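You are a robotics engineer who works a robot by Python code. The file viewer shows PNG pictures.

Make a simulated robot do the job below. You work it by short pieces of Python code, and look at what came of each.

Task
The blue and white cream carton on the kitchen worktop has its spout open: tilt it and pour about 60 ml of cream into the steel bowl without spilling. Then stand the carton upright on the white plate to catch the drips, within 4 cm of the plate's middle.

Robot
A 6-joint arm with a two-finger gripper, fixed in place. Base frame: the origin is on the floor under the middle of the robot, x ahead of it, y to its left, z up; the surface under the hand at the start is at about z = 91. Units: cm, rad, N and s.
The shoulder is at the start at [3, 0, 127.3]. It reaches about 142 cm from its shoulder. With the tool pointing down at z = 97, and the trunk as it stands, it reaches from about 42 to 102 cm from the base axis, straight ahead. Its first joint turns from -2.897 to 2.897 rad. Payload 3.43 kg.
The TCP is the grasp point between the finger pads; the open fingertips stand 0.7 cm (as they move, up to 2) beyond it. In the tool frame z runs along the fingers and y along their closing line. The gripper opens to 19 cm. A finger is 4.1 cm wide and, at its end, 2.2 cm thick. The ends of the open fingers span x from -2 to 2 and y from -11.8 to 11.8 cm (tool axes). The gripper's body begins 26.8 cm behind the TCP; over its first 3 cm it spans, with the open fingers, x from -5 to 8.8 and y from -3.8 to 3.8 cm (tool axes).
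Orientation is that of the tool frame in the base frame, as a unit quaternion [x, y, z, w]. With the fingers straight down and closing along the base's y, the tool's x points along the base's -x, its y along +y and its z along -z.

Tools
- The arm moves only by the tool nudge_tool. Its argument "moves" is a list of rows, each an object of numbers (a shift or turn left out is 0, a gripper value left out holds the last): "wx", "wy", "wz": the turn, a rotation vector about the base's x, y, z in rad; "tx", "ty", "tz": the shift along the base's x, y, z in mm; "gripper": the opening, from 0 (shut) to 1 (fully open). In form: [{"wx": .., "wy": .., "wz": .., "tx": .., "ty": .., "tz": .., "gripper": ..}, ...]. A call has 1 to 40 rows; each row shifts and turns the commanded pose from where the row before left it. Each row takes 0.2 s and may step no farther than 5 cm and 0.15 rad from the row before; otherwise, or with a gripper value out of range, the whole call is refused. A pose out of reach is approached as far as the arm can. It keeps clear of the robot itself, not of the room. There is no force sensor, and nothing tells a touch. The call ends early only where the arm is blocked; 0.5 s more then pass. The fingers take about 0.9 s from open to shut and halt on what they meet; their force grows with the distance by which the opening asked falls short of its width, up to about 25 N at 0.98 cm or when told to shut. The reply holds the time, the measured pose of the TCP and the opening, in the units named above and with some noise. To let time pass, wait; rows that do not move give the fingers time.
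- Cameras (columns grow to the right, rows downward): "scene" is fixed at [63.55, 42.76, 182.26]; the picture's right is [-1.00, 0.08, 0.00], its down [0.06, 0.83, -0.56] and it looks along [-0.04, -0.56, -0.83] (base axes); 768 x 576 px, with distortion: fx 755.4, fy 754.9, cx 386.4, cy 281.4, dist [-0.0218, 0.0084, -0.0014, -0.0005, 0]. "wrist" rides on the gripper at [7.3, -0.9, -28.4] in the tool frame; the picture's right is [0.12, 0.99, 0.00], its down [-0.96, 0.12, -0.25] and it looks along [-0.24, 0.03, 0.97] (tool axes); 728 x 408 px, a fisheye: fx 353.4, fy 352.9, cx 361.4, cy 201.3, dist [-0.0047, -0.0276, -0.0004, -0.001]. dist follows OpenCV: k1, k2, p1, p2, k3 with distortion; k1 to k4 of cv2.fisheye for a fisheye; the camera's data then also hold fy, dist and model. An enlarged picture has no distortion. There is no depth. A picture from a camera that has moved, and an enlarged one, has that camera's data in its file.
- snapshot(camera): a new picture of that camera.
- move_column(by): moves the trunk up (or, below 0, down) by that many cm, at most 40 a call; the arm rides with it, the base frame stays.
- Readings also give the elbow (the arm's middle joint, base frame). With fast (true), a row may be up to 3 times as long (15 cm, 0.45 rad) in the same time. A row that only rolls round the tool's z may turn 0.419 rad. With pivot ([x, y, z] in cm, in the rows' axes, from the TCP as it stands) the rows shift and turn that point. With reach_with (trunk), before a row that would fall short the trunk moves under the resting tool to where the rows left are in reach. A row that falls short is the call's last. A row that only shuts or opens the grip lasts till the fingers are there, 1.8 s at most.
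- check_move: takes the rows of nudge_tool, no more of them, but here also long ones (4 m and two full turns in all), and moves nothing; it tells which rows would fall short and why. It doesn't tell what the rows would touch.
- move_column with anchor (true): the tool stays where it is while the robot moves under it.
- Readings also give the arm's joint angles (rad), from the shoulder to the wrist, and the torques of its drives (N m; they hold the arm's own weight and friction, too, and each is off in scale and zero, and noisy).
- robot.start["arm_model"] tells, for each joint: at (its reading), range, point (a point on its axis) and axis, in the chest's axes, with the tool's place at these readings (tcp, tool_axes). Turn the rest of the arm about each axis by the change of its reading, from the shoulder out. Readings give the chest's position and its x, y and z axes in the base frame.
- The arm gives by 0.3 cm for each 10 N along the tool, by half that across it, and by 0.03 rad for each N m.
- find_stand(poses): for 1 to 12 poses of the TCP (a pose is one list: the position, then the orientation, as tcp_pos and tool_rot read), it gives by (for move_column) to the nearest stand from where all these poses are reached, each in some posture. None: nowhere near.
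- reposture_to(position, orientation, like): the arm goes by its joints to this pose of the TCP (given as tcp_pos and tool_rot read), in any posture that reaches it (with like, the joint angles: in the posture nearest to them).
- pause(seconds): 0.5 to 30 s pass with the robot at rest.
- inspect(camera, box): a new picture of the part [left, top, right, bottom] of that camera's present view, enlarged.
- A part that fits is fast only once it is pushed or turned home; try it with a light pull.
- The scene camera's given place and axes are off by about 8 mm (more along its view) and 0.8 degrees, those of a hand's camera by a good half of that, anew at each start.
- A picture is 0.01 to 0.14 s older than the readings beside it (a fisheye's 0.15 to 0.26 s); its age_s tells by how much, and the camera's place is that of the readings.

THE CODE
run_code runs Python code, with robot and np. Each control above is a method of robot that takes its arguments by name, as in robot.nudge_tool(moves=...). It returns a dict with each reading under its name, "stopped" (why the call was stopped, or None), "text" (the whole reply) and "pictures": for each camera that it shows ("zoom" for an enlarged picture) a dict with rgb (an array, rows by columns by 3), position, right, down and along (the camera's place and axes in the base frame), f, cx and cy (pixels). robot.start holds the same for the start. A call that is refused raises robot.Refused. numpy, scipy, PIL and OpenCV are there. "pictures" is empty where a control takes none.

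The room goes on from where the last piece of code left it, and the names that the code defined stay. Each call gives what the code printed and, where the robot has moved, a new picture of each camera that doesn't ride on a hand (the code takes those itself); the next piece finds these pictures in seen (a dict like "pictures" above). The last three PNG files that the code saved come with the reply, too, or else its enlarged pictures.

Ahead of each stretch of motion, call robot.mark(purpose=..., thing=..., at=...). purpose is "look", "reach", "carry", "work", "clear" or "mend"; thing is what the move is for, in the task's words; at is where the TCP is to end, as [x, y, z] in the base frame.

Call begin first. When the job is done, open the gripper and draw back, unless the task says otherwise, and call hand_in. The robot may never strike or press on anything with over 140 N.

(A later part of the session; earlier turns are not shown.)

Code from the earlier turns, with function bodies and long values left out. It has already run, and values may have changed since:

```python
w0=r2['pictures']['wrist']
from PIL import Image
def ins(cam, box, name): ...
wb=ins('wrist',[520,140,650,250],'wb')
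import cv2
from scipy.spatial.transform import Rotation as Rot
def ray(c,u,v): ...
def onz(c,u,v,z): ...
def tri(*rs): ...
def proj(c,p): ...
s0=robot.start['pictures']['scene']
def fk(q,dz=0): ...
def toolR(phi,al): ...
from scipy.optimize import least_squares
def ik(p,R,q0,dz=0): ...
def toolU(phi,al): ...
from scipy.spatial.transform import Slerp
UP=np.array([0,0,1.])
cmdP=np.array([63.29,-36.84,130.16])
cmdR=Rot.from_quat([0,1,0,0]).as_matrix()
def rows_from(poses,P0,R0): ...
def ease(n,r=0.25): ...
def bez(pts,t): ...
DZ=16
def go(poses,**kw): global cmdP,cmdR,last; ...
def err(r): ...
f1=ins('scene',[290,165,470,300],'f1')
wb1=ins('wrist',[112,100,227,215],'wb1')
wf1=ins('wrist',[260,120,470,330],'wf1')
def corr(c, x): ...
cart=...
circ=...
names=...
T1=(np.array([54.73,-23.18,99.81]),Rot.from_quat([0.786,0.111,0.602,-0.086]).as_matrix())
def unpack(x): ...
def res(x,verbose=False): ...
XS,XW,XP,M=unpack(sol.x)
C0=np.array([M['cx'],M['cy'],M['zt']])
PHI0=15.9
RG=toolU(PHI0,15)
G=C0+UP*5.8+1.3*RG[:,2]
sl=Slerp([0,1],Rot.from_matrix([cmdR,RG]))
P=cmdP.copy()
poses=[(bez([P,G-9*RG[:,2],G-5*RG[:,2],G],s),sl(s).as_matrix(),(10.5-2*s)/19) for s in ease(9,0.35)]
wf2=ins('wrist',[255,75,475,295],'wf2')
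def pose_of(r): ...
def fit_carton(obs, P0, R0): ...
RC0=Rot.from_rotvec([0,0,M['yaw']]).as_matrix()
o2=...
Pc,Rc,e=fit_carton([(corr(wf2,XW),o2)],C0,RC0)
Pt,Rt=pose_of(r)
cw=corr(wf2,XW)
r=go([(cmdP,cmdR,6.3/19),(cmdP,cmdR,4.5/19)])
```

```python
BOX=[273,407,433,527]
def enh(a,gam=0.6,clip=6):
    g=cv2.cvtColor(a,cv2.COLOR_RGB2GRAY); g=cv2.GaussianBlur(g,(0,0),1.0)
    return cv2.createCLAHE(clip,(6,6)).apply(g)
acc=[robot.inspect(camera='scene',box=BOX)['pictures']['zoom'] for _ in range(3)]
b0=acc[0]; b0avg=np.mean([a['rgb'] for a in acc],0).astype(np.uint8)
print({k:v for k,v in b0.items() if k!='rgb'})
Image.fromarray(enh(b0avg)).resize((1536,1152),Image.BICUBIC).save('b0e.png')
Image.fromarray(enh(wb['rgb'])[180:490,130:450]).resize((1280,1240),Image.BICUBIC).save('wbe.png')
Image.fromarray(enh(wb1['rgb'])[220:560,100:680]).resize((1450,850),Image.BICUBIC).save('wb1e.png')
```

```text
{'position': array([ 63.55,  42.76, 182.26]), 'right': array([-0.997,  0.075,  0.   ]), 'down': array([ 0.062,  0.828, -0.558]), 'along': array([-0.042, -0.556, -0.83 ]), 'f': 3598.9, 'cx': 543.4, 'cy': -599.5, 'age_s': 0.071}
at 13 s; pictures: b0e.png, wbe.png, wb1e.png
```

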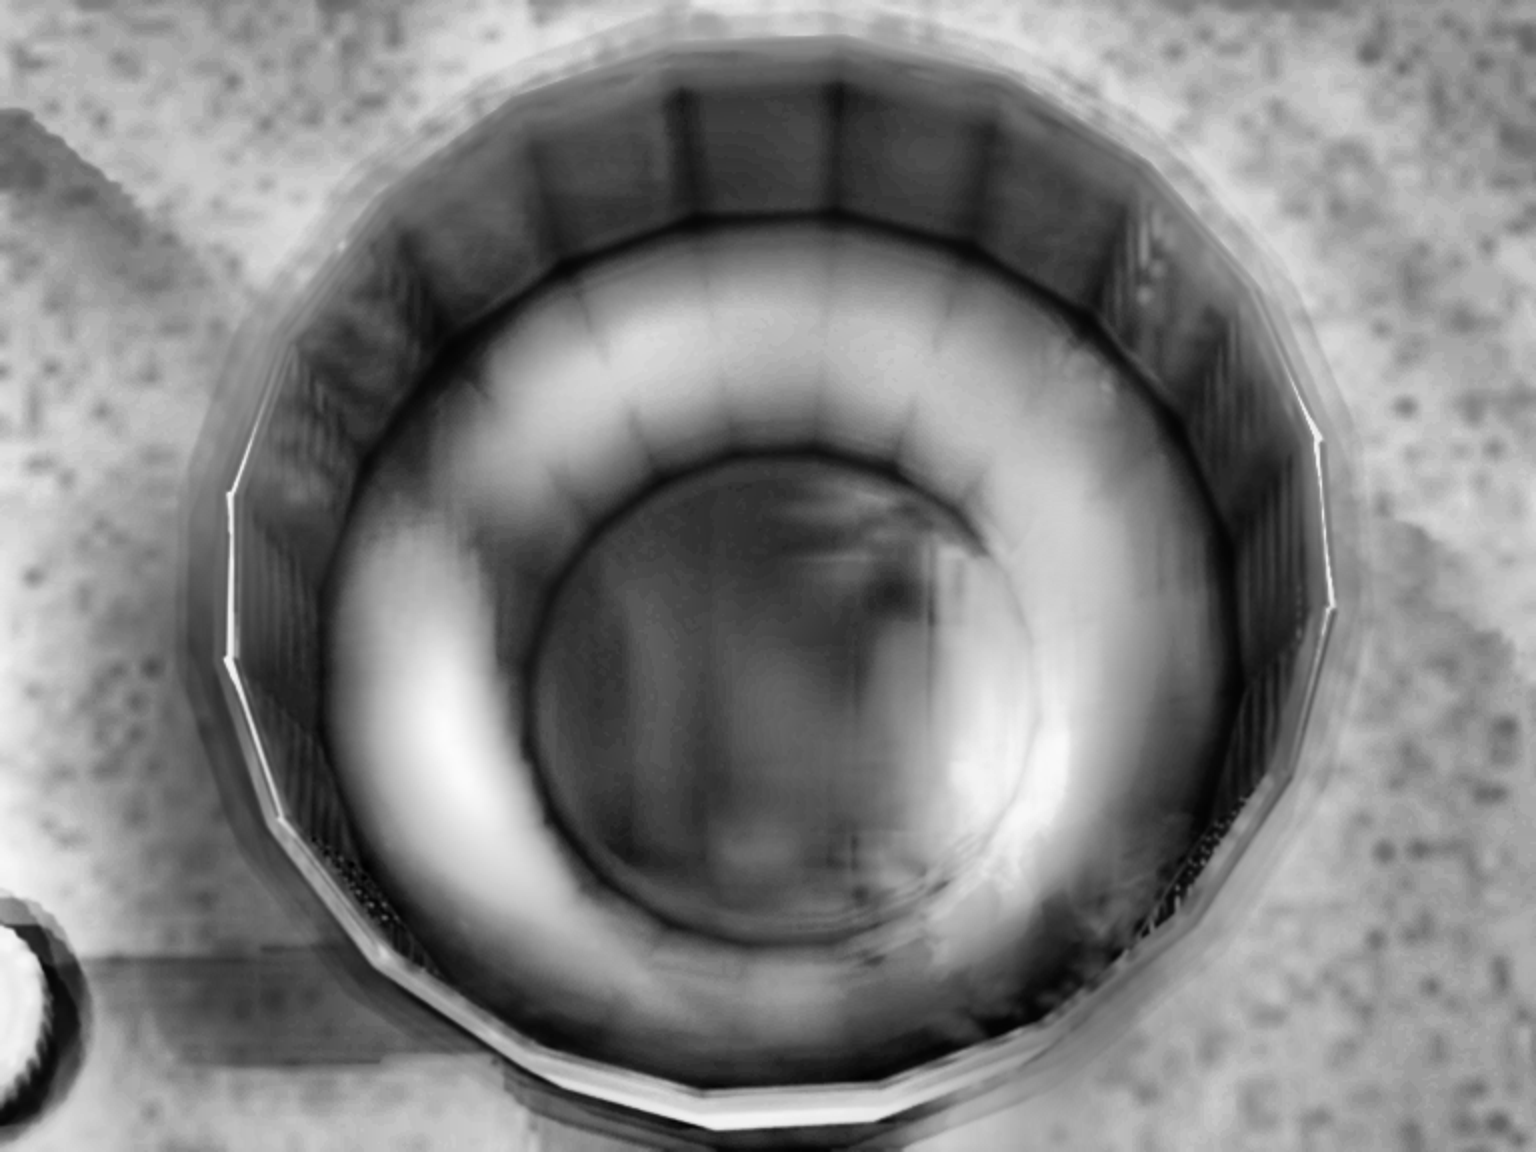

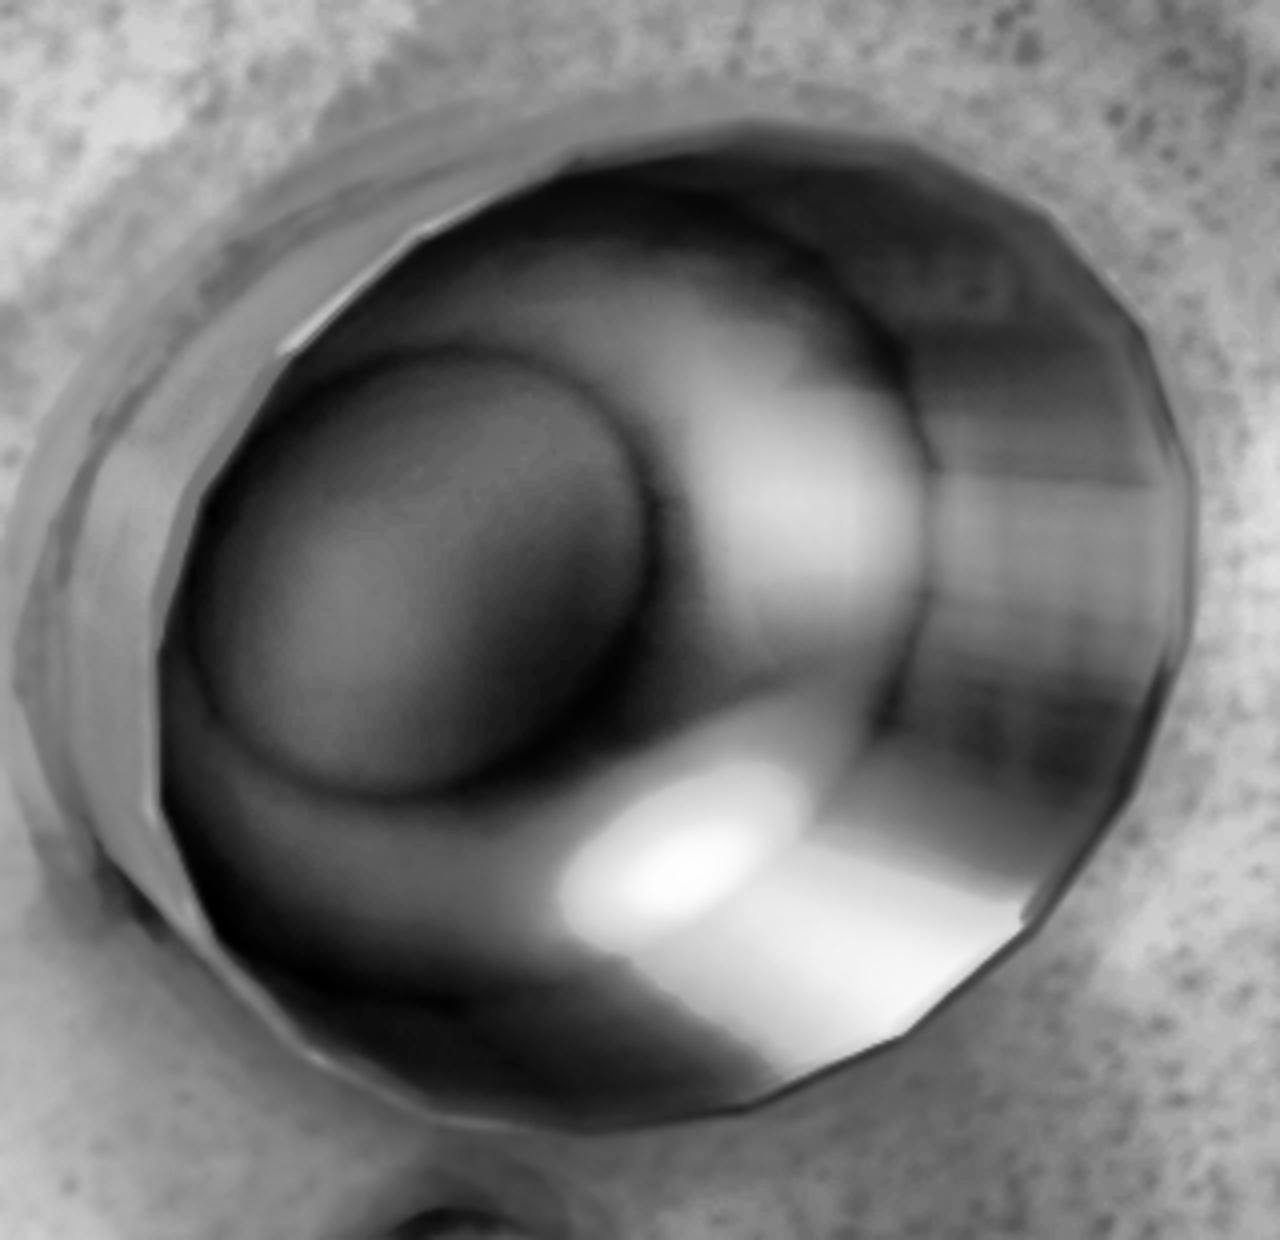

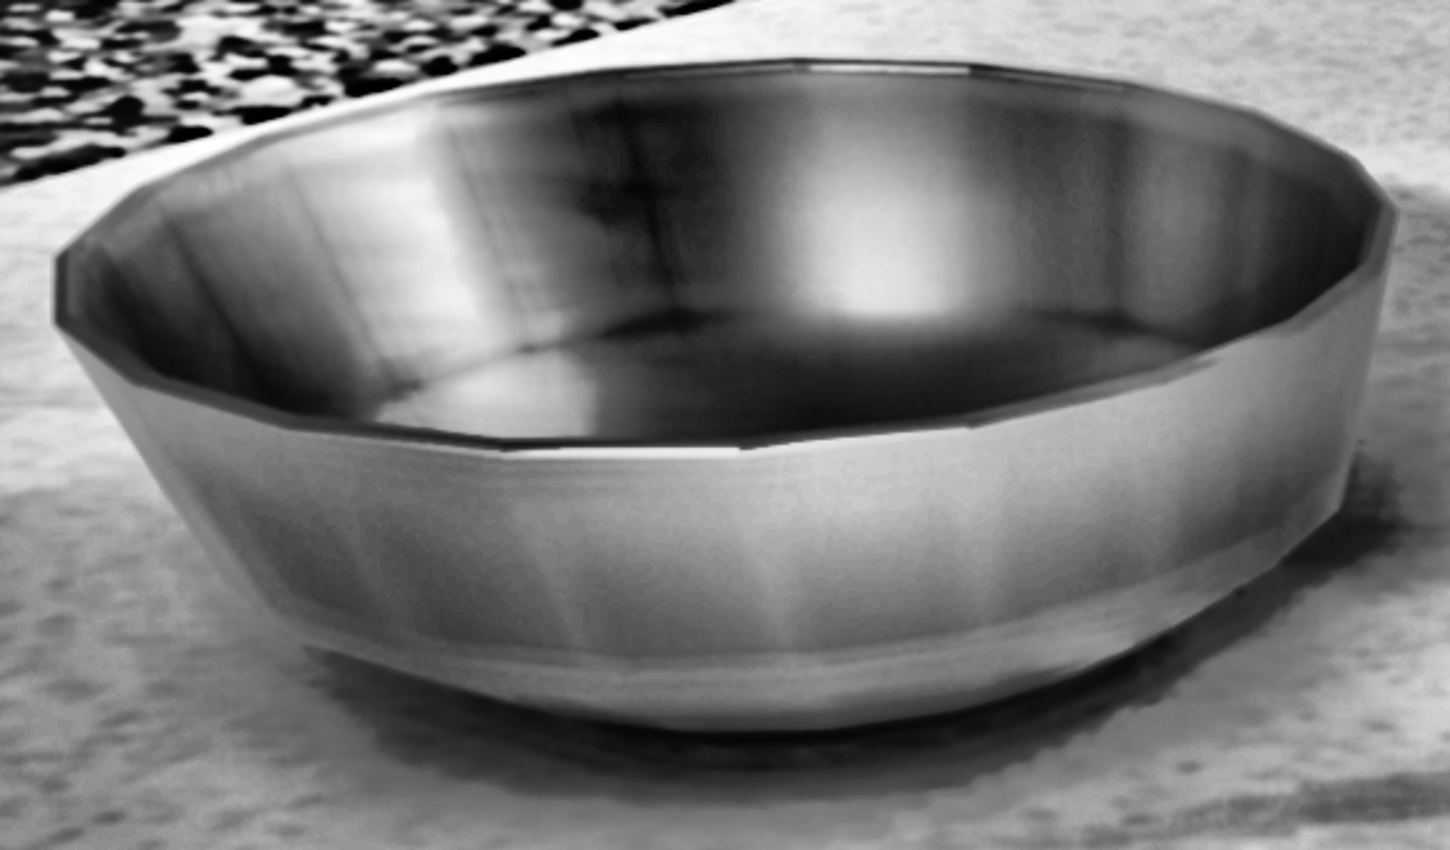

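```python
def sc(pts,k,o=(0,0)): return [((u+0.5)/k-0.5+o[0],(v+0.5)/k-0.5+o[1]) for u,v in pts]
circ+= [
 ('bfl',b0,'s',sc([(812,449),(897,470),(975,530),(1030,640),(1035,715),(935,885),(835,938),(745,943),(660,920),(590,870),(545,810),(527,735),(532,650),(553,580),(598,518),(660,472),(733,453)],2)),
 ('bfl',wb,'w0',sc([(450,348),(560,373),(630,437),(657,530),(630,650),(560,735),(470,787),(380,801),(280,775),(205,690),(185,610),(330,372)],4,(130,180))),
 ('bmid',b0,'s',sc([(835,213),(968,246),(1090,320),(1180,425),(1230,550),(1238,690),(695,217),(562,268),(445,355),(365,470),(325,600),(327,735)],2)),
 ('bmid',wb,'w0',sc([(820,262),(900,355),(935,465),(928,595),(885,725),(810,835),(610,957),(450,1003)],4,(130,180))),
 ('bmid',wb1,'w1',sc([(390,388),(530,347),(680,318),(1115,322)],2.5,(100,220))),
]
cart['wf2']=(wf2,'w2',o2)
import inspect as _i
for k in ('f0z','f0y'): names.pop(k,None)
names.update({k:float(M[k]) for k in names}); names.update(bfl_r=3.3,bfl_z=91.5,bmid_r=5.8,bmid_z=93.2); keys=list(names)
def res2(x,verbose=False):
    xs,xw,xp,m=unpack(x[:-6]); xq=x[-6:]; out=[]
    X={'s':xs,'w0':xw+xp,'w1':xw,'w2':xw+xq}
    out+=list(xs[:3]/0.6)+list(xs[3:]/0.010)+list(xw[:3]/0.35)+list(xw[3:]/0.006)+list(xp[:3]/0.1)+list(xp[3:]/0.003)+list(xq[:3]/0.1)+list(xq[3:]/0.003)+[(m['zt']-91)/0.5]
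    e1=np.array([np.cos(m['yaw']),np.sin(m['yaw']),0]);e2=np.cross(UP,e1);C=np.array([m['cx'],m['cy'],m['zt']])
    for n,(c,k,o) in cart.items():
        cc=corr(c,X[k]);rr=[]
        for key,uv in o.items():
            p=C+UP*m['Hs'] if key=='sp' else C+key[0]*m['ha']*e1+key[1]*m['hb']*e2+key[2]*m['H']*UP
            rr+=list((proj(cc,p)-uv)/2)
        out+=rr
        if verbose: print(n,np.round(rr,1))
    for n,c,k,pts in circ:
        cc=corr(c,X[k]); ce=np.array([m['bx'],m['by']]) if n[0]=='b' else np.array([m['px'],m['py']]); rr=[]
        for uv in pts:
            p=onz(cc,*uv,m[n+'_z']); rr.append((np.linalg.norm(p[:2]-ce)-m[n+'_r'])/((0.05 if n[0]=='b' else 0.1) if k!='w1' else 0.12))
        out+=rr
        if verbose and n[0]=='b': print(n,k,np.round(rr,1))
    rr=[]
    P,R=T1; cw=corr(wf1,xw); cs=corr(f1,xs)
    for sy,uv in((-1,(133,356)),(1,(568,407))): rr+=list((proj(cw,P+R@[m['fx'],sy*m['fy'],m['fz']])-uv)/3)
    for sx,sy,uv in((-1,1,(489,113)),(1,1,(510,177)),(-1,-1,(606,343))): rr+=list((proj(cs,P+R@[sx*m['fx'],sy*m['fy'],m['fz']])-uv)/8)
    rr.append((m['fy']-5.15)/0.15)
    out+=rr
    if verbose: print('fing',np.round(rr,1))
    for c,k,pts in((s0,'s',[(407.5,0),(461,350),(491.5,575)]),(w0,'w0',[(200,60),(400,72.5),(642,133)]),(w1,'w1',[(39,185),(260,311),(465,379)])):
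        cc=corr(c,X[k])
        for uv in pts:
            p=onz(cc,*uv,m['zt']); out.append((p[0]-m['ex']-m['ek']*p[1])/0.5)
    return np.array(out)
x0=np.r_[XS,XW,XP,[names[k] for k in keys],np.zeros(6)]
sol=least_squares(res2,x0,loss='soft_l1',x_scale='jac'); res2(sol.x,True)
XS,XW,XP,M=unpack(sol.x[:-6]); XQ=sol.x[-6:]; print(XS,XW,XP,XQ); print({k:round(float(v),2) for k,v in M.items()},np.degrees(M['yaw']))
r0_,z0_,r1_,z1_=M['bfl_r'],M['bfl_z'],M['bmid_r'],M['bmid_z']
def Vb(r): 
    h=(r-r0_)/(r1_-r0_)*(z1_-z0_); return 0.9836*np.pi*h/3*(r*r+r*r0_+r0_**2),h
for r_ in np.arange(3.5,5.9,0.25): print(round(r_,2),np.round(Vb(r_),2))
# spout radii
cw=corr(wf2,XW+XQ); zs=M['zt']+M['Hs']
print('outer',np.linalg.norm(onz(cw,351,137,zs)-onz(cw,447,149,zs))/2,'inner',np.linalg.norm(onz(cw,357,138,zs)-onz(cw,441,148,zs))/2)
```

```text
zc [ 0.3 -0.8 -0.3  0.2 -0.4 -0.6  0.4 -0.6 -1.7  0.1  0.1 -0.3  0.7  2. ]
wc [ 0.4  0.1  0.4  1.5 -0.4  0.7 -0.   0.1 -0.7 -0.1  0.3 -0.2  0.1 -0.8]
wc1 [ 0.2 -0.4 -0.2  0.3 -0.   0.4 -0.   0.8 -0.5 -0.4  0.1 -0.1  0.3  0. ]
wf2 [ 0.4 -0.8 -0.6 -0.2 -0.6  0.6  0.5  0.2 -0.4  0.5 -0.   0.2  0.2 -0.6]
brim s [-0.1  0.2  0.3  0.4  1.1  1.   0.8  0.1 -0.6 -0.9  0.5  2.  -0.9 -0.2
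 -0.   0.1]
brim w0 [ 0.   0.5  0.8 -0.6 -0.1 -0.2  0.4  0.2 -1.  -1.2 -1.2  0.1  2.6  2.3
 -0.7 -2.3 -1.3 -0.5 -0.5 -0.2]
brim w1 [ 0.1  0.2  0.2 -0.1  0.5  0.9  0.8 -1.2 -1.5  0.5  0.   0.4  0.1 -1.1
  0.1  0.2  0.6  0.3 -0.6]
bfl s [-0.5  0.1 -0.6 -1.2 -1.1 -2.2 -0.6 -0.3  0.4  0.8  1.4  0.1 -0.4  0.9
  1.3  1.6 -0.4]
bfl w0 [-0.9 -1.  -0.4 -0.3  0.4  0.2  0.4  0.1  0.3 -0.3  0.6  2.2]
bmid s [-0.2 -0.   0.2  0.5  0.3 -0.   0.6 -0.3  0.  -0.1 -0.2 -0.4]
bmid w0 [-0.1  0.8  0.4 -0.9 -0.3  0.4 -3.8  0.3]
bmid w1 [ 0.7 -0.1  0.1 -0.3]
fing [ 0.7  0.3  1.4 -0.  -0.2  0.1 -0.1 -0.1 -0.1  0.  -0.5]
[ 0.011 -0.915  0.265  0.015  0.017 -0.009] [ 0.006  0.151  0.8    0.004 -0.004  0.001] [-0.3   -0.019 -0.047  0.003 -0.003  0.   ] [-0.114  0.019 -0.152 -0.    -0.003  0.   ]
{'zt': 91.23, 'cx': 65.24, 'cy': -21.38, 'yaw': 0.27, 'ha': 2.61, 'hb': 2.61, 'H': 12.1, 'Hs': 13.22, 'bx': 63.07, 'by': 8.57, 'brim_r': 6.95, 'brim_z': 96.47, 'px': 85.46, 'py': -25.94, 'pin_r': 8.05, 'pin_z': 92.67, 'pfl_r': 6.63, 'pfl_z': 91.57, 'pout_r': 10.97, 'pout_z': 93.16, 'fx': -1.83, 'fz': -2.93, 'fy': 5.07, 'ex': 47.55, 'ek': 0.0, 'bfl_r': 3.35, 'bfl_z': 91.45, 'bmid_r': 5.89, 'bmid_z': 93.34} 15.699320165094909
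3.5 [4.   0.11]
3.75 [11.55  0.3 ]
4.0 [20.18  0.48]
4.25 [29.95  0.67]
4.5 [40.94  0.85]
4.75 [53.23  1.04]
5.0 [66.88  1.23]
5.25 [81.96  1.41]
5.5 [98.56  1.6 ]
5.75 [116.73   1.78]
outer 1.0691176913486948 inner 0.9354447420128983
at 13 s; pictures: none, as the robot has not moved
```

```python
CB=np.array([M['cx']+0.1,M['cy']-0.05,M['zt']]); RC=Rot.from_rotvec([0,0,M['yaw']]).as_matrix()
Pt,Rt=pose_of(r); Rt=cmdR.copy()
c_in=Rt.T@(CB-Pt); Rc_in=Rt.T@RC; print(c_in)
def carR(phi,th): return Rot.from_euler('z',phi,degrees=True).as_matrix()@Rot.from_euler('x',-th,degrees=True).as_matrix()
LIP=np.array([0,0.95,M['Hs']])
def tool_from_carton(Pb,Rc):
    R=Rc@Rc_in.T; return Pb-R@c_in,R
def tool_from_lip(lip,phi,th):
    Rc=carR(phi,th); return tool_from_carton(lip-Rc@LIP,Rc)
# retained volume against tilt
ys=np.linspace(-2.56,2.56,400)
def Vc(th,head=0):
    t=np.radians(th); zl=M['Hs']+(ys-0.93)*np.tan(t)+head/np.cos(t)
    return np.clip(zl-0.05,0,12.0).mean()*5.12*5.12
print({th:round(Vc(th)) for th in (30,40,45,50,55,60,63,66,69,72,74,76,78,80,82,84,86,88)})
# sphere model of hand and carton
def spheres(P,R):
    S=[]
    for s in(-1,1):
        for x in(-1.4,0,1.4): S.append((x,s*4.3,0.6,1.65))
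        for z in np.arange(-1,-27,-1.0):
            for x in(-0.5,0.5): S.append((x,s*(4.4+z*0.075),z,1.6))
    for z in(-28,-31,-35,-41): S.append((1,0,z,6.5))
    S=np.array(S); S[:,:3]=S[:,:3]@R.T+P
    Rc=R@Rc_in;Pb=P+R@c_in
    K=np.array([(a,b,h) for a in np.linspace(-2.65,2.65,5) for b in np.linspace(-2.65,2.65,5) for h in np.linspace(0,12.1,13)]+[(0,0,13.2)])
    return np.r_[S,np.c_[K@Rc.T+Pb,np.zeros(len(K))]]
B=np.array([M['bx'],M['by'],0])
def clear(P,R):
    S=spheres(P,R); rr=np.linalg.norm(S[:,:2]-B[:2],axis=1)
    dz=S[:,2]-M['brim_z']; dr=rr-M['brim_r']
    d=np.where(dz>0,np.hypot(np.maximum(dr,0),dz),np.maximum(dr,0))-S[:,3]
    tp=np.array([(69.6,-13,z) for z in np.arange(114.2,120,1)]+[(x,-13,120) for x in np.arange(70,100,1.)]+[(77,y,121) for y in np.arange(-13,-4,1.)])
    dt=(np.linalg.norm(S[:,None,:3]-tp[None],axis=2)-S[:,3:4]-0.9).min()
    return round(d.min(),1),round(dt,1),round((S[:,2]-S[:,3]).min()-M['zt'],1)
PHI=40; E2=np.array([-np.sin(np.radians(PHI)),np.cos(np.radians(PHI)),0])
for th in (30,40,50,55,60,65,70,75,80,85,90):
    for z in np.arange(99,112,0.1):
        P,R=tool_from_lip(B-2.9*E2+UP*z,PHI,th); c=clear(P,R)
        if c[0]>=1.2 and c[2]>1.5: print(th,round(z,1),c,P.round(1)); break
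```

```text
[-5.589  0.189  0.387]
{30: 311, 40: 305, 45: 301, 50: 295, 55: 288, 60: 279, 63: 272, 66: 264, 69: 253, 72: 238, 74: 226, 76: 210, 78: 194, 80: 178, 82: 162, 84: 146, 86: 131, 88: 116}
30 109.2 (np.float64(1.2), np.float64(11.0), np.float64(5.7)) [ 68.7   3.6 102.9]
40 108.7 (np.float64(1.2), np.float64(10.3), np.float64(6.2)) [ 69.3   2.8 103.3]
50 107.8 (np.float64(1.2), np.float64(9.9), np.float64(6.3)) [ 69.9   2.1 103.4]
55 107.0 (np.float64(1.2), np.float64(10.0), np.float64(5.9)) [ 70.1   1.9 103.2]
60 106.1 (np.float64(1.2), np.float64(10.2), np.float64(5.5)) [ 70.3   1.6 102.9]
65 105.3 (np.float64(1.2), np.float64(10.3), np.float64(5.3)) [ 70.5   1.4 102.7]
70 104.7 (np.float64(1.2), np.float64(10.4), np.float64(5.3)) [ 70.6   1.3 102.8]
75 103.9 (np.float64(1.2), np.float64(10.7), np.float64(5.2)) [ 70.7   1.2 102.6]
80 103.1 (np.float64(1.2), np.float64(11.0), np.float64(5.1)) [ 70.7   1.1 102.5]
85 102.1 (np.float64(1.2), np.float64(11.4), np.float64(4.9)) [ 70.7   1.1 102.2]
90 100.9 (np.float64(1.2), np.float64(11.5), np.float64(4.0)) [ 70.7   1.1 101.7]
at 13 s; pictures: none, as the robot has not moved
```

```python
def lipz(th): return np.interp(th,[0,30,40,50,55,60,65,70,75,80,85,90,100],[110,109.4,108.8,107.8,107.1,106.3,105.5,104.7,103.9,103.1,102.2,101.3,100.5])
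OFF=2.9
def pourpose(th): return tool_from_lip(B-OFF*E2+UP*lipz(th),PHI,th)
def sm(x): x=np.clip(x,0,1); return x*x*(3-2*x)
Pe,Re=pourpose(30); P0=cmdP.copy(); phi0=np.degrees(M['yaw'])
carry=[]
for s in ease(24,0.3):
    p=bez([P0,P0+[0,0,6],(58,-14,99),(63,-5,104),Pe],s)
    Rc=carR(phi0+(PHI-phi0)*sm((s-0.1)/0.9),30*sm((s-0.55)/0.45))
    carry.append((p,Rc@Rc_in.T,None))
q=np.array(r['joint angles'])
for p,R,_ in carry:
    q,e=ik(p,R,q,DZ); print(p.round(1),[float(x) for x in clear(p,R)],q.round(2))
rest=[(*pourpose(th),None) for th in (40,50,60,70,80,90)]
print(robot.check_move(moves=rows_from(carry+rest,cmdP,cmdR))['text'])
for p,R,_ in rest:
    q,e=ik(p,R,q,DZ); o=fk(q,DZ)[2]; print(q.round(2),o[5].round(0),o[3].round(0))
```

```text
[ 66.4 -21.   96.9] [16.8, 11.2, 0.1] [ 0.91  1.42  0.    2.22  2.03  1.52 -0.46]
[ 66.4 -21.   97.2] [16.8, 10.9, 0.5] [ 0.91  1.41  0.    2.23  2.03  1.52 -0.46]
[ 66.3 -20.9  97.8] [16.7, 10.4, 1.1] [ 0.91  1.4   0.    2.24  2.03  1.52 -0.46]
[ 66.1 -20.7  98.4] [16.6, 9.8, 1.7] [ 0.91  1.39  0.    2.25  2.03  1.52 -0.47]
[ 65.8 -20.3  99. ] [16.2, 9.2, 2.3] [ 0.91  1.39  0.    2.27  2.03  1.52 -0.48]
[ 65.3 -19.7  99.6] [15.6, 8.7, 2.8] [ 0.92  1.38  0.    2.29  2.02  1.52 -0.49]
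[ 64.7 -19.  100. ] [14.9, 8.3, 3.3] [ 0.92  1.37  0.    2.3   2.    1.51 -0.5 ]
[ 64.1 -18.  100.3] [14.0, 8.1, 3.6] [ 0.93  1.37  0.    2.31  1.98  1.51 -0.51]
[ 63.6 -16.9 100.6] [13.0, 8.0, 3.9] [ 0.93  1.37  0.    2.32  1.95  1.49 -0.52]
[ 63.1 -15.7 100.8] [11.9, 7.8, 4.1] [ 0.93  1.36  0.    2.32  1.93  1.48 -0.53]
[ 62.8 -14.3 101.1] [10.7, 7.5, 4.3] [ 0.92  1.36  0.    2.33  1.9   1.46 -0.53]
[ 62.6 -12.8 101.3] [9.5, 7.0, 4.6] [ 0.91  1.35  0.    2.33  1.88  1.45 -0.53]
[ 62.5 -11.3 101.5] [8.2, 6.6, 4.8] [ 0.9   1.35  0.    2.33  1.86  1.44 -0.53]
[ 62.6  -9.7 101.8] [6.9, 6.4, 5.0] [ 0.87  1.34  0.    2.33  1.85  1.43 -0.55]
[ 63.   -8.  102.1] [5.6, 6.8, 5.2] [ 0.84  1.34  0.    2.34  1.86  1.44 -0.61]
[ 63.5  -6.2 102.4] [4.2, 7.8, 5.3] [ 0.8   1.34  0.    2.35  1.88  1.45 -0.7 ]
[ 64.1  -4.5 102.7] [3.0, 8.8, 5.5] [ 0.76  1.34  0.    2.36  1.91  1.48 -0.8 ]
[ 65.   -2.7 102.9] [2.2, 9.0, 5.7] [ 0.71  1.35  0.    2.37  1.95  1.51 -0.89]
[ 65.9  -1.  103.1] [1.8, 9.3, 5.8] [ 0.66  1.35  0.    2.37  1.98  1.55 -0.97]
[ 66.7   0.6 103.2] [1.8, 9.7, 5.9] [ 0.62  1.36  0.    2.38  2.02  1.58 -1.03]
[ 67.5   1.8 103.2] [1.7, 10.2, 6.0] [ 0.58  1.36  0.    2.37  2.05  1.61 -1.05]
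[ 68.1   2.8 103.2] [1.5, 10.6, 5.9] [ 0.55  1.36  0.    2.37  2.08  1.62 -1.06]
[ 68.5   3.4 103.1] [1.3, 10.8, 5.9] [ 0.53  1.36  0.    2.37  2.09  1.63 -1.06]
[ 68.7   3.6 103.1] [1.3, 10.9, 5.9] [ 0.52  1.36  0.    2.37  2.1   1.64 -1.06]
every row is in reach
[ 0.52  1.38  0.    2.37  2.12  1.69 -1.24] [ 34. -18. 112.] [ 52. -28. 150.]
[ 0.51  1.41  0.    2.36  2.13  1.74 -1.42] [ 34. -17. 110.] [ 53. -28. 148.]
[ 0.51  1.45  0.    2.33  2.14  1.8  -1.6 ] [ 34. -17. 109.] [ 53. -28. 146.]
[ 0.5   1.49  0.    2.3   2.13  1.85 -1.77] [ 33. -17. 107.] [ 53. -28. 144.]
[ 0.5   1.53  0.    2.27  2.12  1.9  -1.95] [ 33. -17. 105.] [ 53. -27. 141.]
[ 0.5   1.57  0.    2.23  2.1   1.94 -2.13] [ 33. -16. 102.] [ 53. -27. 139.]
at 13 s; pictures: scene
```

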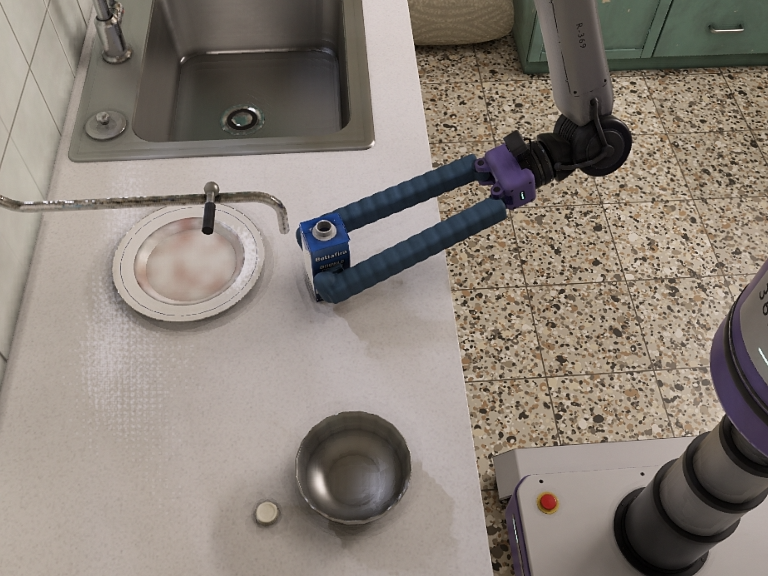

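```python
robot.mark(purpose='carry',thing='cream carton to the steel bowl',at=Pe.round(1).tolist())
r=go(carry); TH=30; print(r['text'],err(r))
w4=robot.snapshot(camera='wrist')['pictures']['wrist']
Image.fromarray(w4['rgb']).resize((1456,816),Image.LANCZOS).save('w4big.png')
wf4=ins('wrist',[255,75,475,295],'wf4')
f4=ins('scene',[220,340,470,530],'f4')
```

```text
time: 19.0
tcp_pos: [68.6, 3.6, 103.06]
tool_rot: [0.667, 0.411, 0.622, -0.011]
width: 5.44
joint angles: [0.524, 1.36, 0.0, 2.377, 2.091, 1.634, -1.058]
joint torques: [2.6, -46.63, 1.75, 3.92, -1.11, 1.96, 0.18]
elbow: [52.12, -28.61, 150.87]
joints allow a turn about the tool's z of: [4.014, -1.92]
trunk travel left (down, up): [-41.0, 3.0]
chest position: [0.17, -0.03, 143.16]
chest axes: [[1.0, 0.0, -0.0009], [0.0, 1.0, 0.0001], [0.0009, -0.0001, 1.0]] (array([-0.063,  0.023, -0.033]), array([0.003, 0.003, 0.001]))
wf4 {'position': array([ 43.74,  -6.83, 115.16]), 'right': array([ 0.544, -0.593,  0.594]), 'down': array([-0.031, -0.721, -0.693]), 'along': array([ 0.839,  0.358, -0.41 ]), 'f': 1077.0, 'cx': 351.1, 'cy': 421.6, 'age_s': 0.217} (728, 728, 3)
f4 {'position': array([ 63.55,  42.76, 182.26]), 'right': array([-0.997,  0.075,  0.   ]), 'down': array([ 0.062,  0.828, -0.558]), 'along': array([-0.042, -0.556, -0.83 ]), 'f': 2275.8, 'cx': 509.0, 'cy': -177.0, 'age_s': 0.08} (576, 768, 3)
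at 19 s; pictures: scene, w4big.png, wf4.png, f4.png
```

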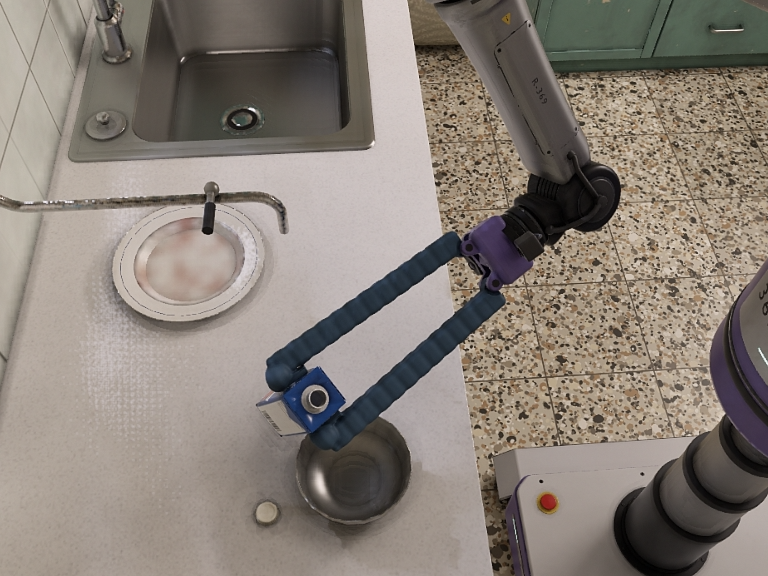

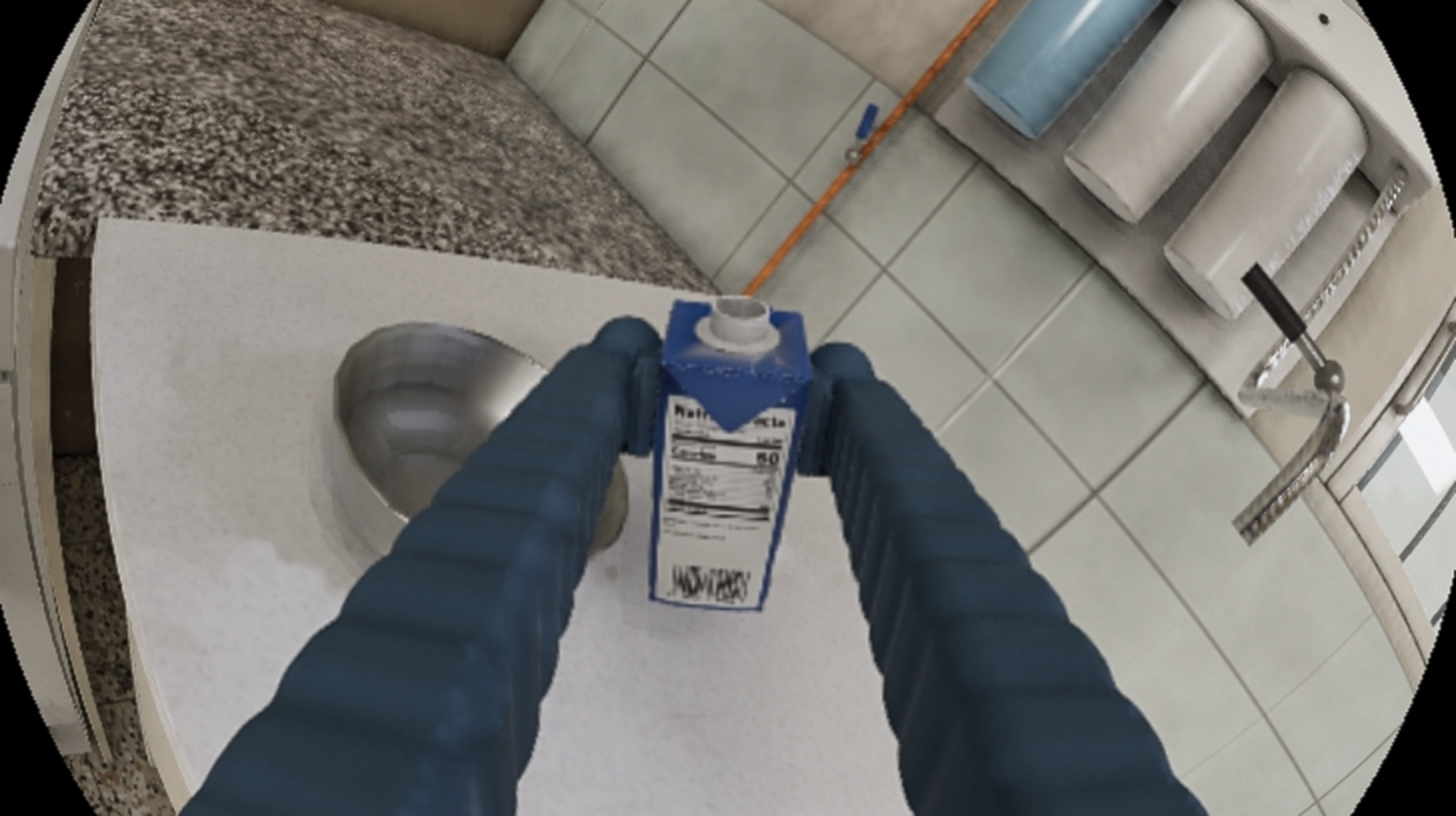

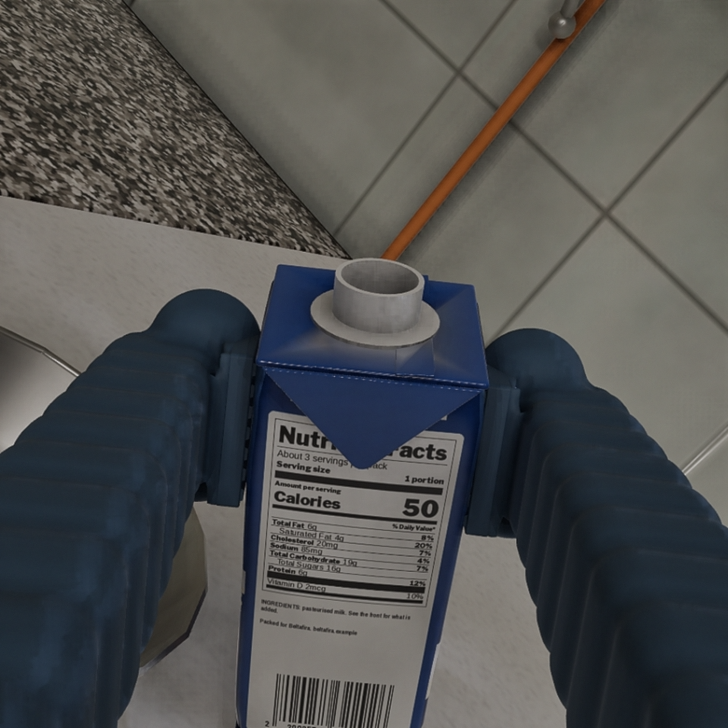

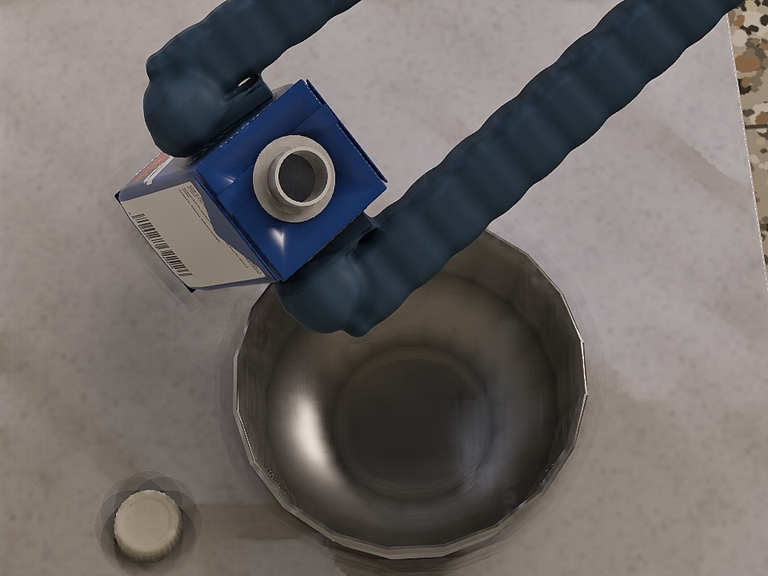

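```python
o4={(1,1,1):(277,265),(1,-1,1):(473,286),(-1,1,1):(258,360),(-1,-1,1):(488,386),'sp':(379,277)}
o4w={(-1,1,0):(324.7,299.5),(-1,-1,0):(381.3,305)}
o4s={(1,1,0):(193,291),(1,-1,0):(115,196),(1,1,1):(283,281),(-1,1,1):(385,186),(-1,-1,1):(303,80),(1,-1,1):(194,168),'sp':(303,175)}
Pt,Rt=pose_of(r)
Pg,Rg=Pt+Rt@c_in,Rt@Rc_in
for obs in ([(corr(wf4,XW+XQ),o4),(corr(w4,XW+XQ),o4w)],[(corr(f4,XS),o4s)],[(corr(wf4,XW+XQ),o4),(corr(w4,XW+XQ),o4w),(corr(f4,XS),o4s)]):
    Pc,Rc,e=fit_carton(obs,Pg,Rg); print(Pc,'shift in carton axes',Rg.T@(Pc+Rc[:,2]*8-Pg-Rg[:,2]*8),'turn',np.degrees(Rot.from_matrix(Rg.T@Rc).as_rotvec()),e)
rr=robot.inspect(camera='wrist',box=[255,100,475,320]); print(rr['text'],rr['taken'])
wf5=rr['pictures']['zoom']; Image.fromarray(wf5['rgb']).save('wf5.png')
wf6=ins('wrist',[255,75,475,295],'wf6')
```

```text
[71.067  0.269 95.451] shift in carton axes [ 0.359  0.412 -3.173] turn [-0.278 -3.285  1.012] [ 0.4 -0.4 -0.3 -0.2 -0.7  0.4  0.2 -1.1  0.7  1.3 -1.1 -0.   0.4 -0.1]
[71.363  0.053 95.39 ] shift in carton axes [ 0.553  0.118 -3.397] turn [-0.158 -2.532  0.772] [ 0.3  1.7 -0.2 -2.   1.  -1.3  0.8  2.  -2.6 -1.   1.7  0.  -1.1  0.6]
[71.34   0.16  95.439] shift in carton axes [ 0.579  0.268 -3.308] turn [-0.798 -2.701  0.559] [ 5.5  2.7  2.9  1.7  4.1  0.6  2.5 -2.2  4.2  2.7  1.3  0.1  2.4 -0.1
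  0.3  3.6  0.4 -0.6  4.1  3.1  4.1  6.6  1.5  3.1  5.6  4.   2.8  5.1]
Traceback (most recent call last):
  File "code22", line 8, in <module>
    rr=robot.inspect(camera='wrist',box=[255,100,475,320]); print(rr['text'],rr['taken'])
                                                                             ~~^^^^^^^^^
KeyError: 'taken'
at 19 s; pictures: 044_zoom.png
```

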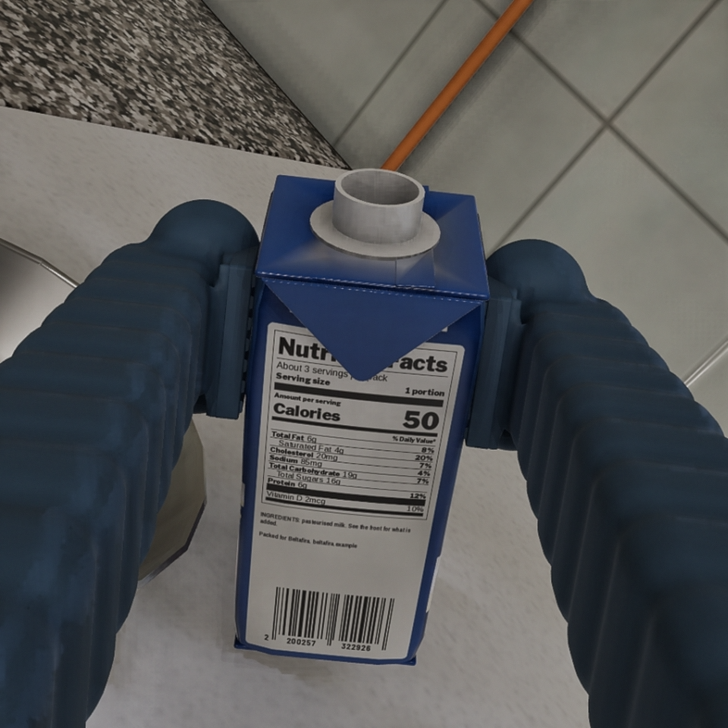

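```python
robot.mark(purpose='mend',thing='cream carton (slipped in the grip)',at=cmdP.round(1).tolist())
r=go([(cmdP,cmdR,0.0)]); print(r['text'],err(r))
wf6=ins('wrist',[255,75,475,295],'wf6')
def flow(a,b,box):
    x0,y0,x1,y1=box
    A=cv2.cvtColor(a,cv2.COLOR_RGB2GRAY).astype(np.float32);Bm=cv2.cvtColor(b,cv2.COLOR_RGB2GRAY).astype(np.float32)
    return np.round(cv2.phaseCorrelate(A[y0:y1,x0:x1].copy(),Bm[y0:y1,x0:x1].copy(),cv2.createHanningWindow((x1-x0,y1-y0),cv2.CV_32F))[0],2)
print('label',flow(wf4['rgb'],wf6['rgb'],(260,400,460,640)),'left',flow(wf4['rgb'],wf6['rgb'],(130,280,245,510)),'right',flow(wf4['rgb'],wf6['rgb'],(485,320,600,550)))
```

```text
time: 19.4
tcp_pos: [68.61, 3.61, 103.06]
tool_rot: [0.666, 0.412, 0.622, -0.012]
width: 5.44
joint angles: [0.524, 1.36, 0.0, 2.375, 2.089, 1.634, -1.058]
joint torques: [3.16, -44.83, 1.28, 2.97, -0.93, 2.29, 0.07]
elbow: [52.12, -28.61, 150.87]
joints allow a turn about the tool's z of: [4.014, -1.92]
trunk travel left (down, up): [-41.0, 3.0]
chest position: [0.17, -0.03, 143.16]
chest axes: [[1.0, 0.0, -0.0009], [0.0, 1.0, 0.0], [0.0009, 0.0, 1.0]] (array([-0.053,  0.033, -0.033]), array([0.003, 0.003, 0.004]))
wf6 {'position': array([ 43.75,  -6.85, 115.15]), 'right': array([ 0.544, -0.593,  0.594]), 'down': array([-0.029, -0.721, -0.693]), 'along': array([ 0.838,  0.359, -0.41 ]), 'f': 1077.0, 'cx': 351.1, 'cy': 421.6, 'age_s': 0.215} (728, 728, 3)
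label [-0.   -0.01] left [-0.05 -0.04] right [-0.01  0.05]
at 19 s; pictures: scene, wf6.png
```

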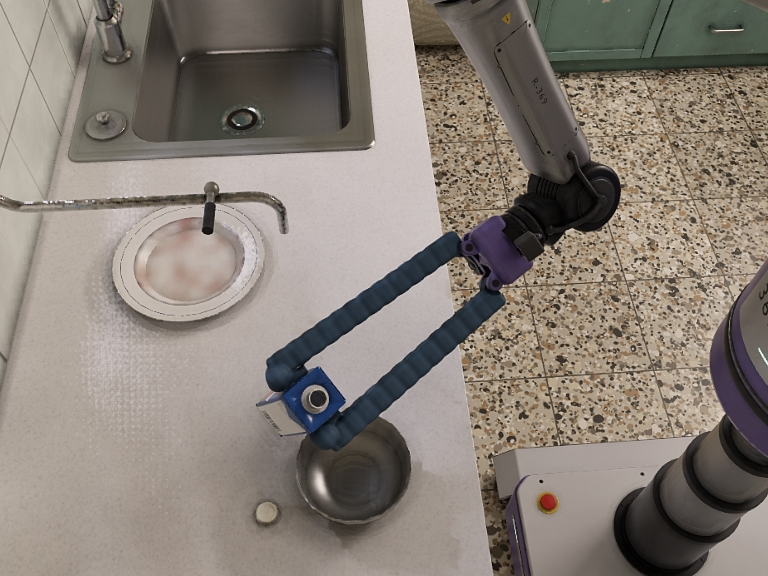

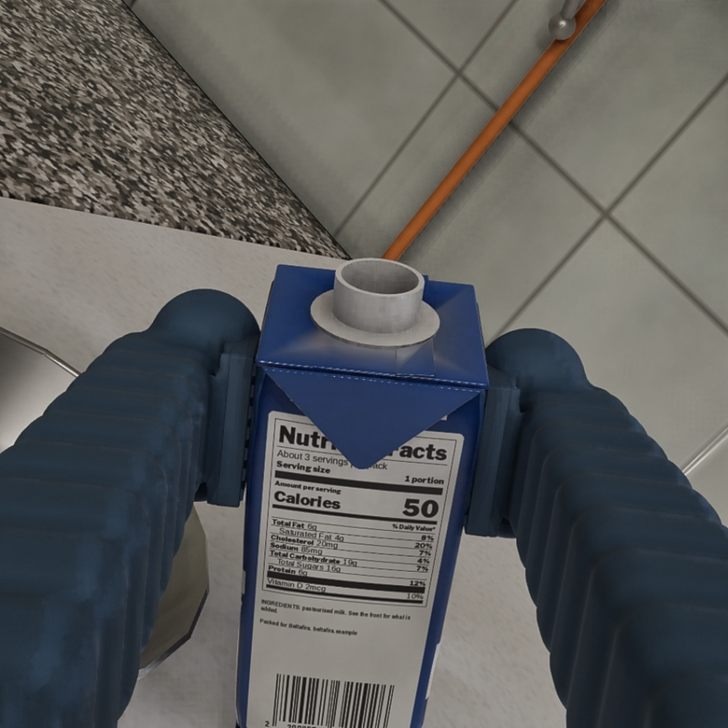

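```python
wf5=rr['pictures']['zoom']
o5={(1,1,1):(277,175),(1,-1,1):(474,196),(-1,1,1):(257,271),(-1,-1,1):(488,297),'sp':(379,187),(-1,1,0):(234,646),(-1,-1,0):(416,665)}
Pc,Rc,e=fit_carton([(corr(wf5,XW+XQ),o5)],Pg,Rg); print(Pc,'shift',Rg.T@(Pc+Rc[:,2]*8-Pg-Rg[:,2]*8),'turn',np.degrees(Rot.from_matrix(Rg.T@Rc).as_rotvec()),e)
c_in0,Rc_in0=c_in.copy(),Rc_in.copy()
c_in=Rt.T@(Pc-Pt); Rc_in=Rt.T@Rc; print(c_in, 'tcp in carton',-Rc_in.T@c_in)
BS=B-15.8*E2+UP*(M['zt']-0.08)
Pd,Rd=tool_from_carton(BS,carR(PHI,0)); print(Pd)
sl=Slerp([0,1],Rot.from_matrix([cmdR,Rd])); P0=cmdP.copy()
down=[(bez([P0,P0-4*E2+UP*0.5,Pd+UP*3.5,Pd],s),sl(sm(s/0.8)).as_matrix(),None) for s in ease(11,0.4)]
for p,R,_ in down: print(p.round(1),[float(x) for x in clear(p,R)])
print(robot.check_move(moves=rows_from(down,cmdP,cmdR))['text'])
```

```text
[70.997  0.17  95.507] shift [ 0.272  0.396 -3.138] turn [-0.549 -3.07   0.639] [ 0.1  0.3  0.4  0.4 -1.5  0.1  0.9 -1.4  0.6  1.5 -1.4  0.1  1.  -1.1]
[-8.428 -0.13   1.874] tcp in carton [ 0.831 -0.218  8.592]
[74.008 -3.168 99.742]
[ 68.8   3.4 103.1] [1.2, 10.6, 2.9]
[ 69.3   2.8 103.2] [1.7, 9.9, 3.0]
[ 70.1   1.8 103.3] [1.9, 8.7, 2.9]
[ 71.    0.7 103.2] [2.3, 7.3, 2.9]
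[ 71.9  -0.4 103.1] [2.9, 6.2, 2.8]
[ 72.7  -1.4 102.7] [3.5, 5.7, 2.6]
[ 73.3  -2.2 102.1] [3.9, 5.8, 2.2]
[ 73.7  -2.8 101.4] [3.9, 6.4, 1.6]
[ 73.9  -3.1 100.6] [3.7, 7.1, 0.8]
[ 74.   -3.2 100. ] [3.6, 7.7, 0.2]
[74.  -3.2 99.7] [3.5, 7.9, -0.1]
every row is in reach
at 19 s; pictures: scene
```

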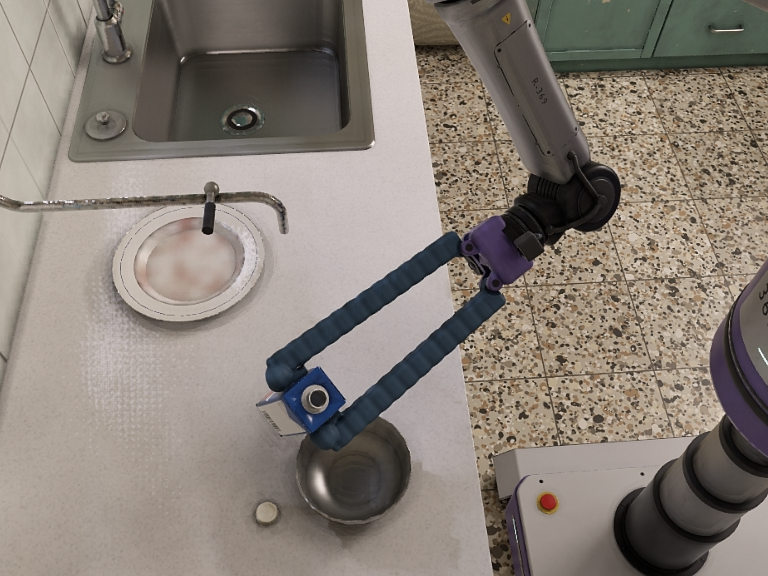

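```python
robot.mark(purpose='mend',thing='cream carton (stand it to grip lower)',at=Pd.round(1).tolist())
r=go(down); print(r['text'],err(r))
wf7=ins('wrist',[255,100,475,320],'wf7')
print('label',flow(wf5['rgb'],wf7['rgb'],(260,310,460,640)))
f7=ins('scene',[200,290,440,470],'f7')
```

```text
time: 21.9
tcp_pos: [74.05, -3.22, 99.96]
tool_rot: [0.762, 0.271, 0.552, -0.202]
width: 5.44
joint angles: [0.611, 1.272, 0.0, 2.119, 1.906, 1.332, -0.239]
joint torques: [3.03, -44.58, 2.22, -2.31, 0.27, -0.29, 0.48]
elbow: [49.07, -32.28, 155.89]
joints allow a turn about the tool's z of: [3.142, -2.618]
trunk travel left (down, up): [-41.0, 3.0]
chest position: [0.12, -0.02, 143.17]
chest axes: [[1.0, 0.0, -0.0006], [0.0, 1.0, 0.0], [0.0006, 0.0, 1.0]] (array([ 0.042, -0.052,  0.218]), array([ 0.   , -0.002, -0.001]))
wf7 {'position': array([ 54.3 , -18.45, 115.7 ]), 'right': array([ 0.661, -0.743,  0.103]), 'down': array([-0.342, -0.422, -0.84 ]), 'along': array([ 0.667,  0.52 , -0.533]), 'f': 1084.1, 'cx': 351.1, 'cy': 333.1, 'age_s': 0.204} (728, 728, 3)
label [ 0.02 -0.3 ]
f7 {'position': array([ 63.55,  42.76, 182.26]), 'right': array([-0.997,  0.075,  0.   ]), 'down': array([ 0.062,  0.828, -0.558]), 'along': array([-0.042, -0.556, -0.83 ]), 'f': 2405.8, 'cx': 596.0, 'cy': -27.5, 'age_s': 0.1} (576, 768, 3)
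at 22 s; pictures: scene, wf7.png, f7.png
```

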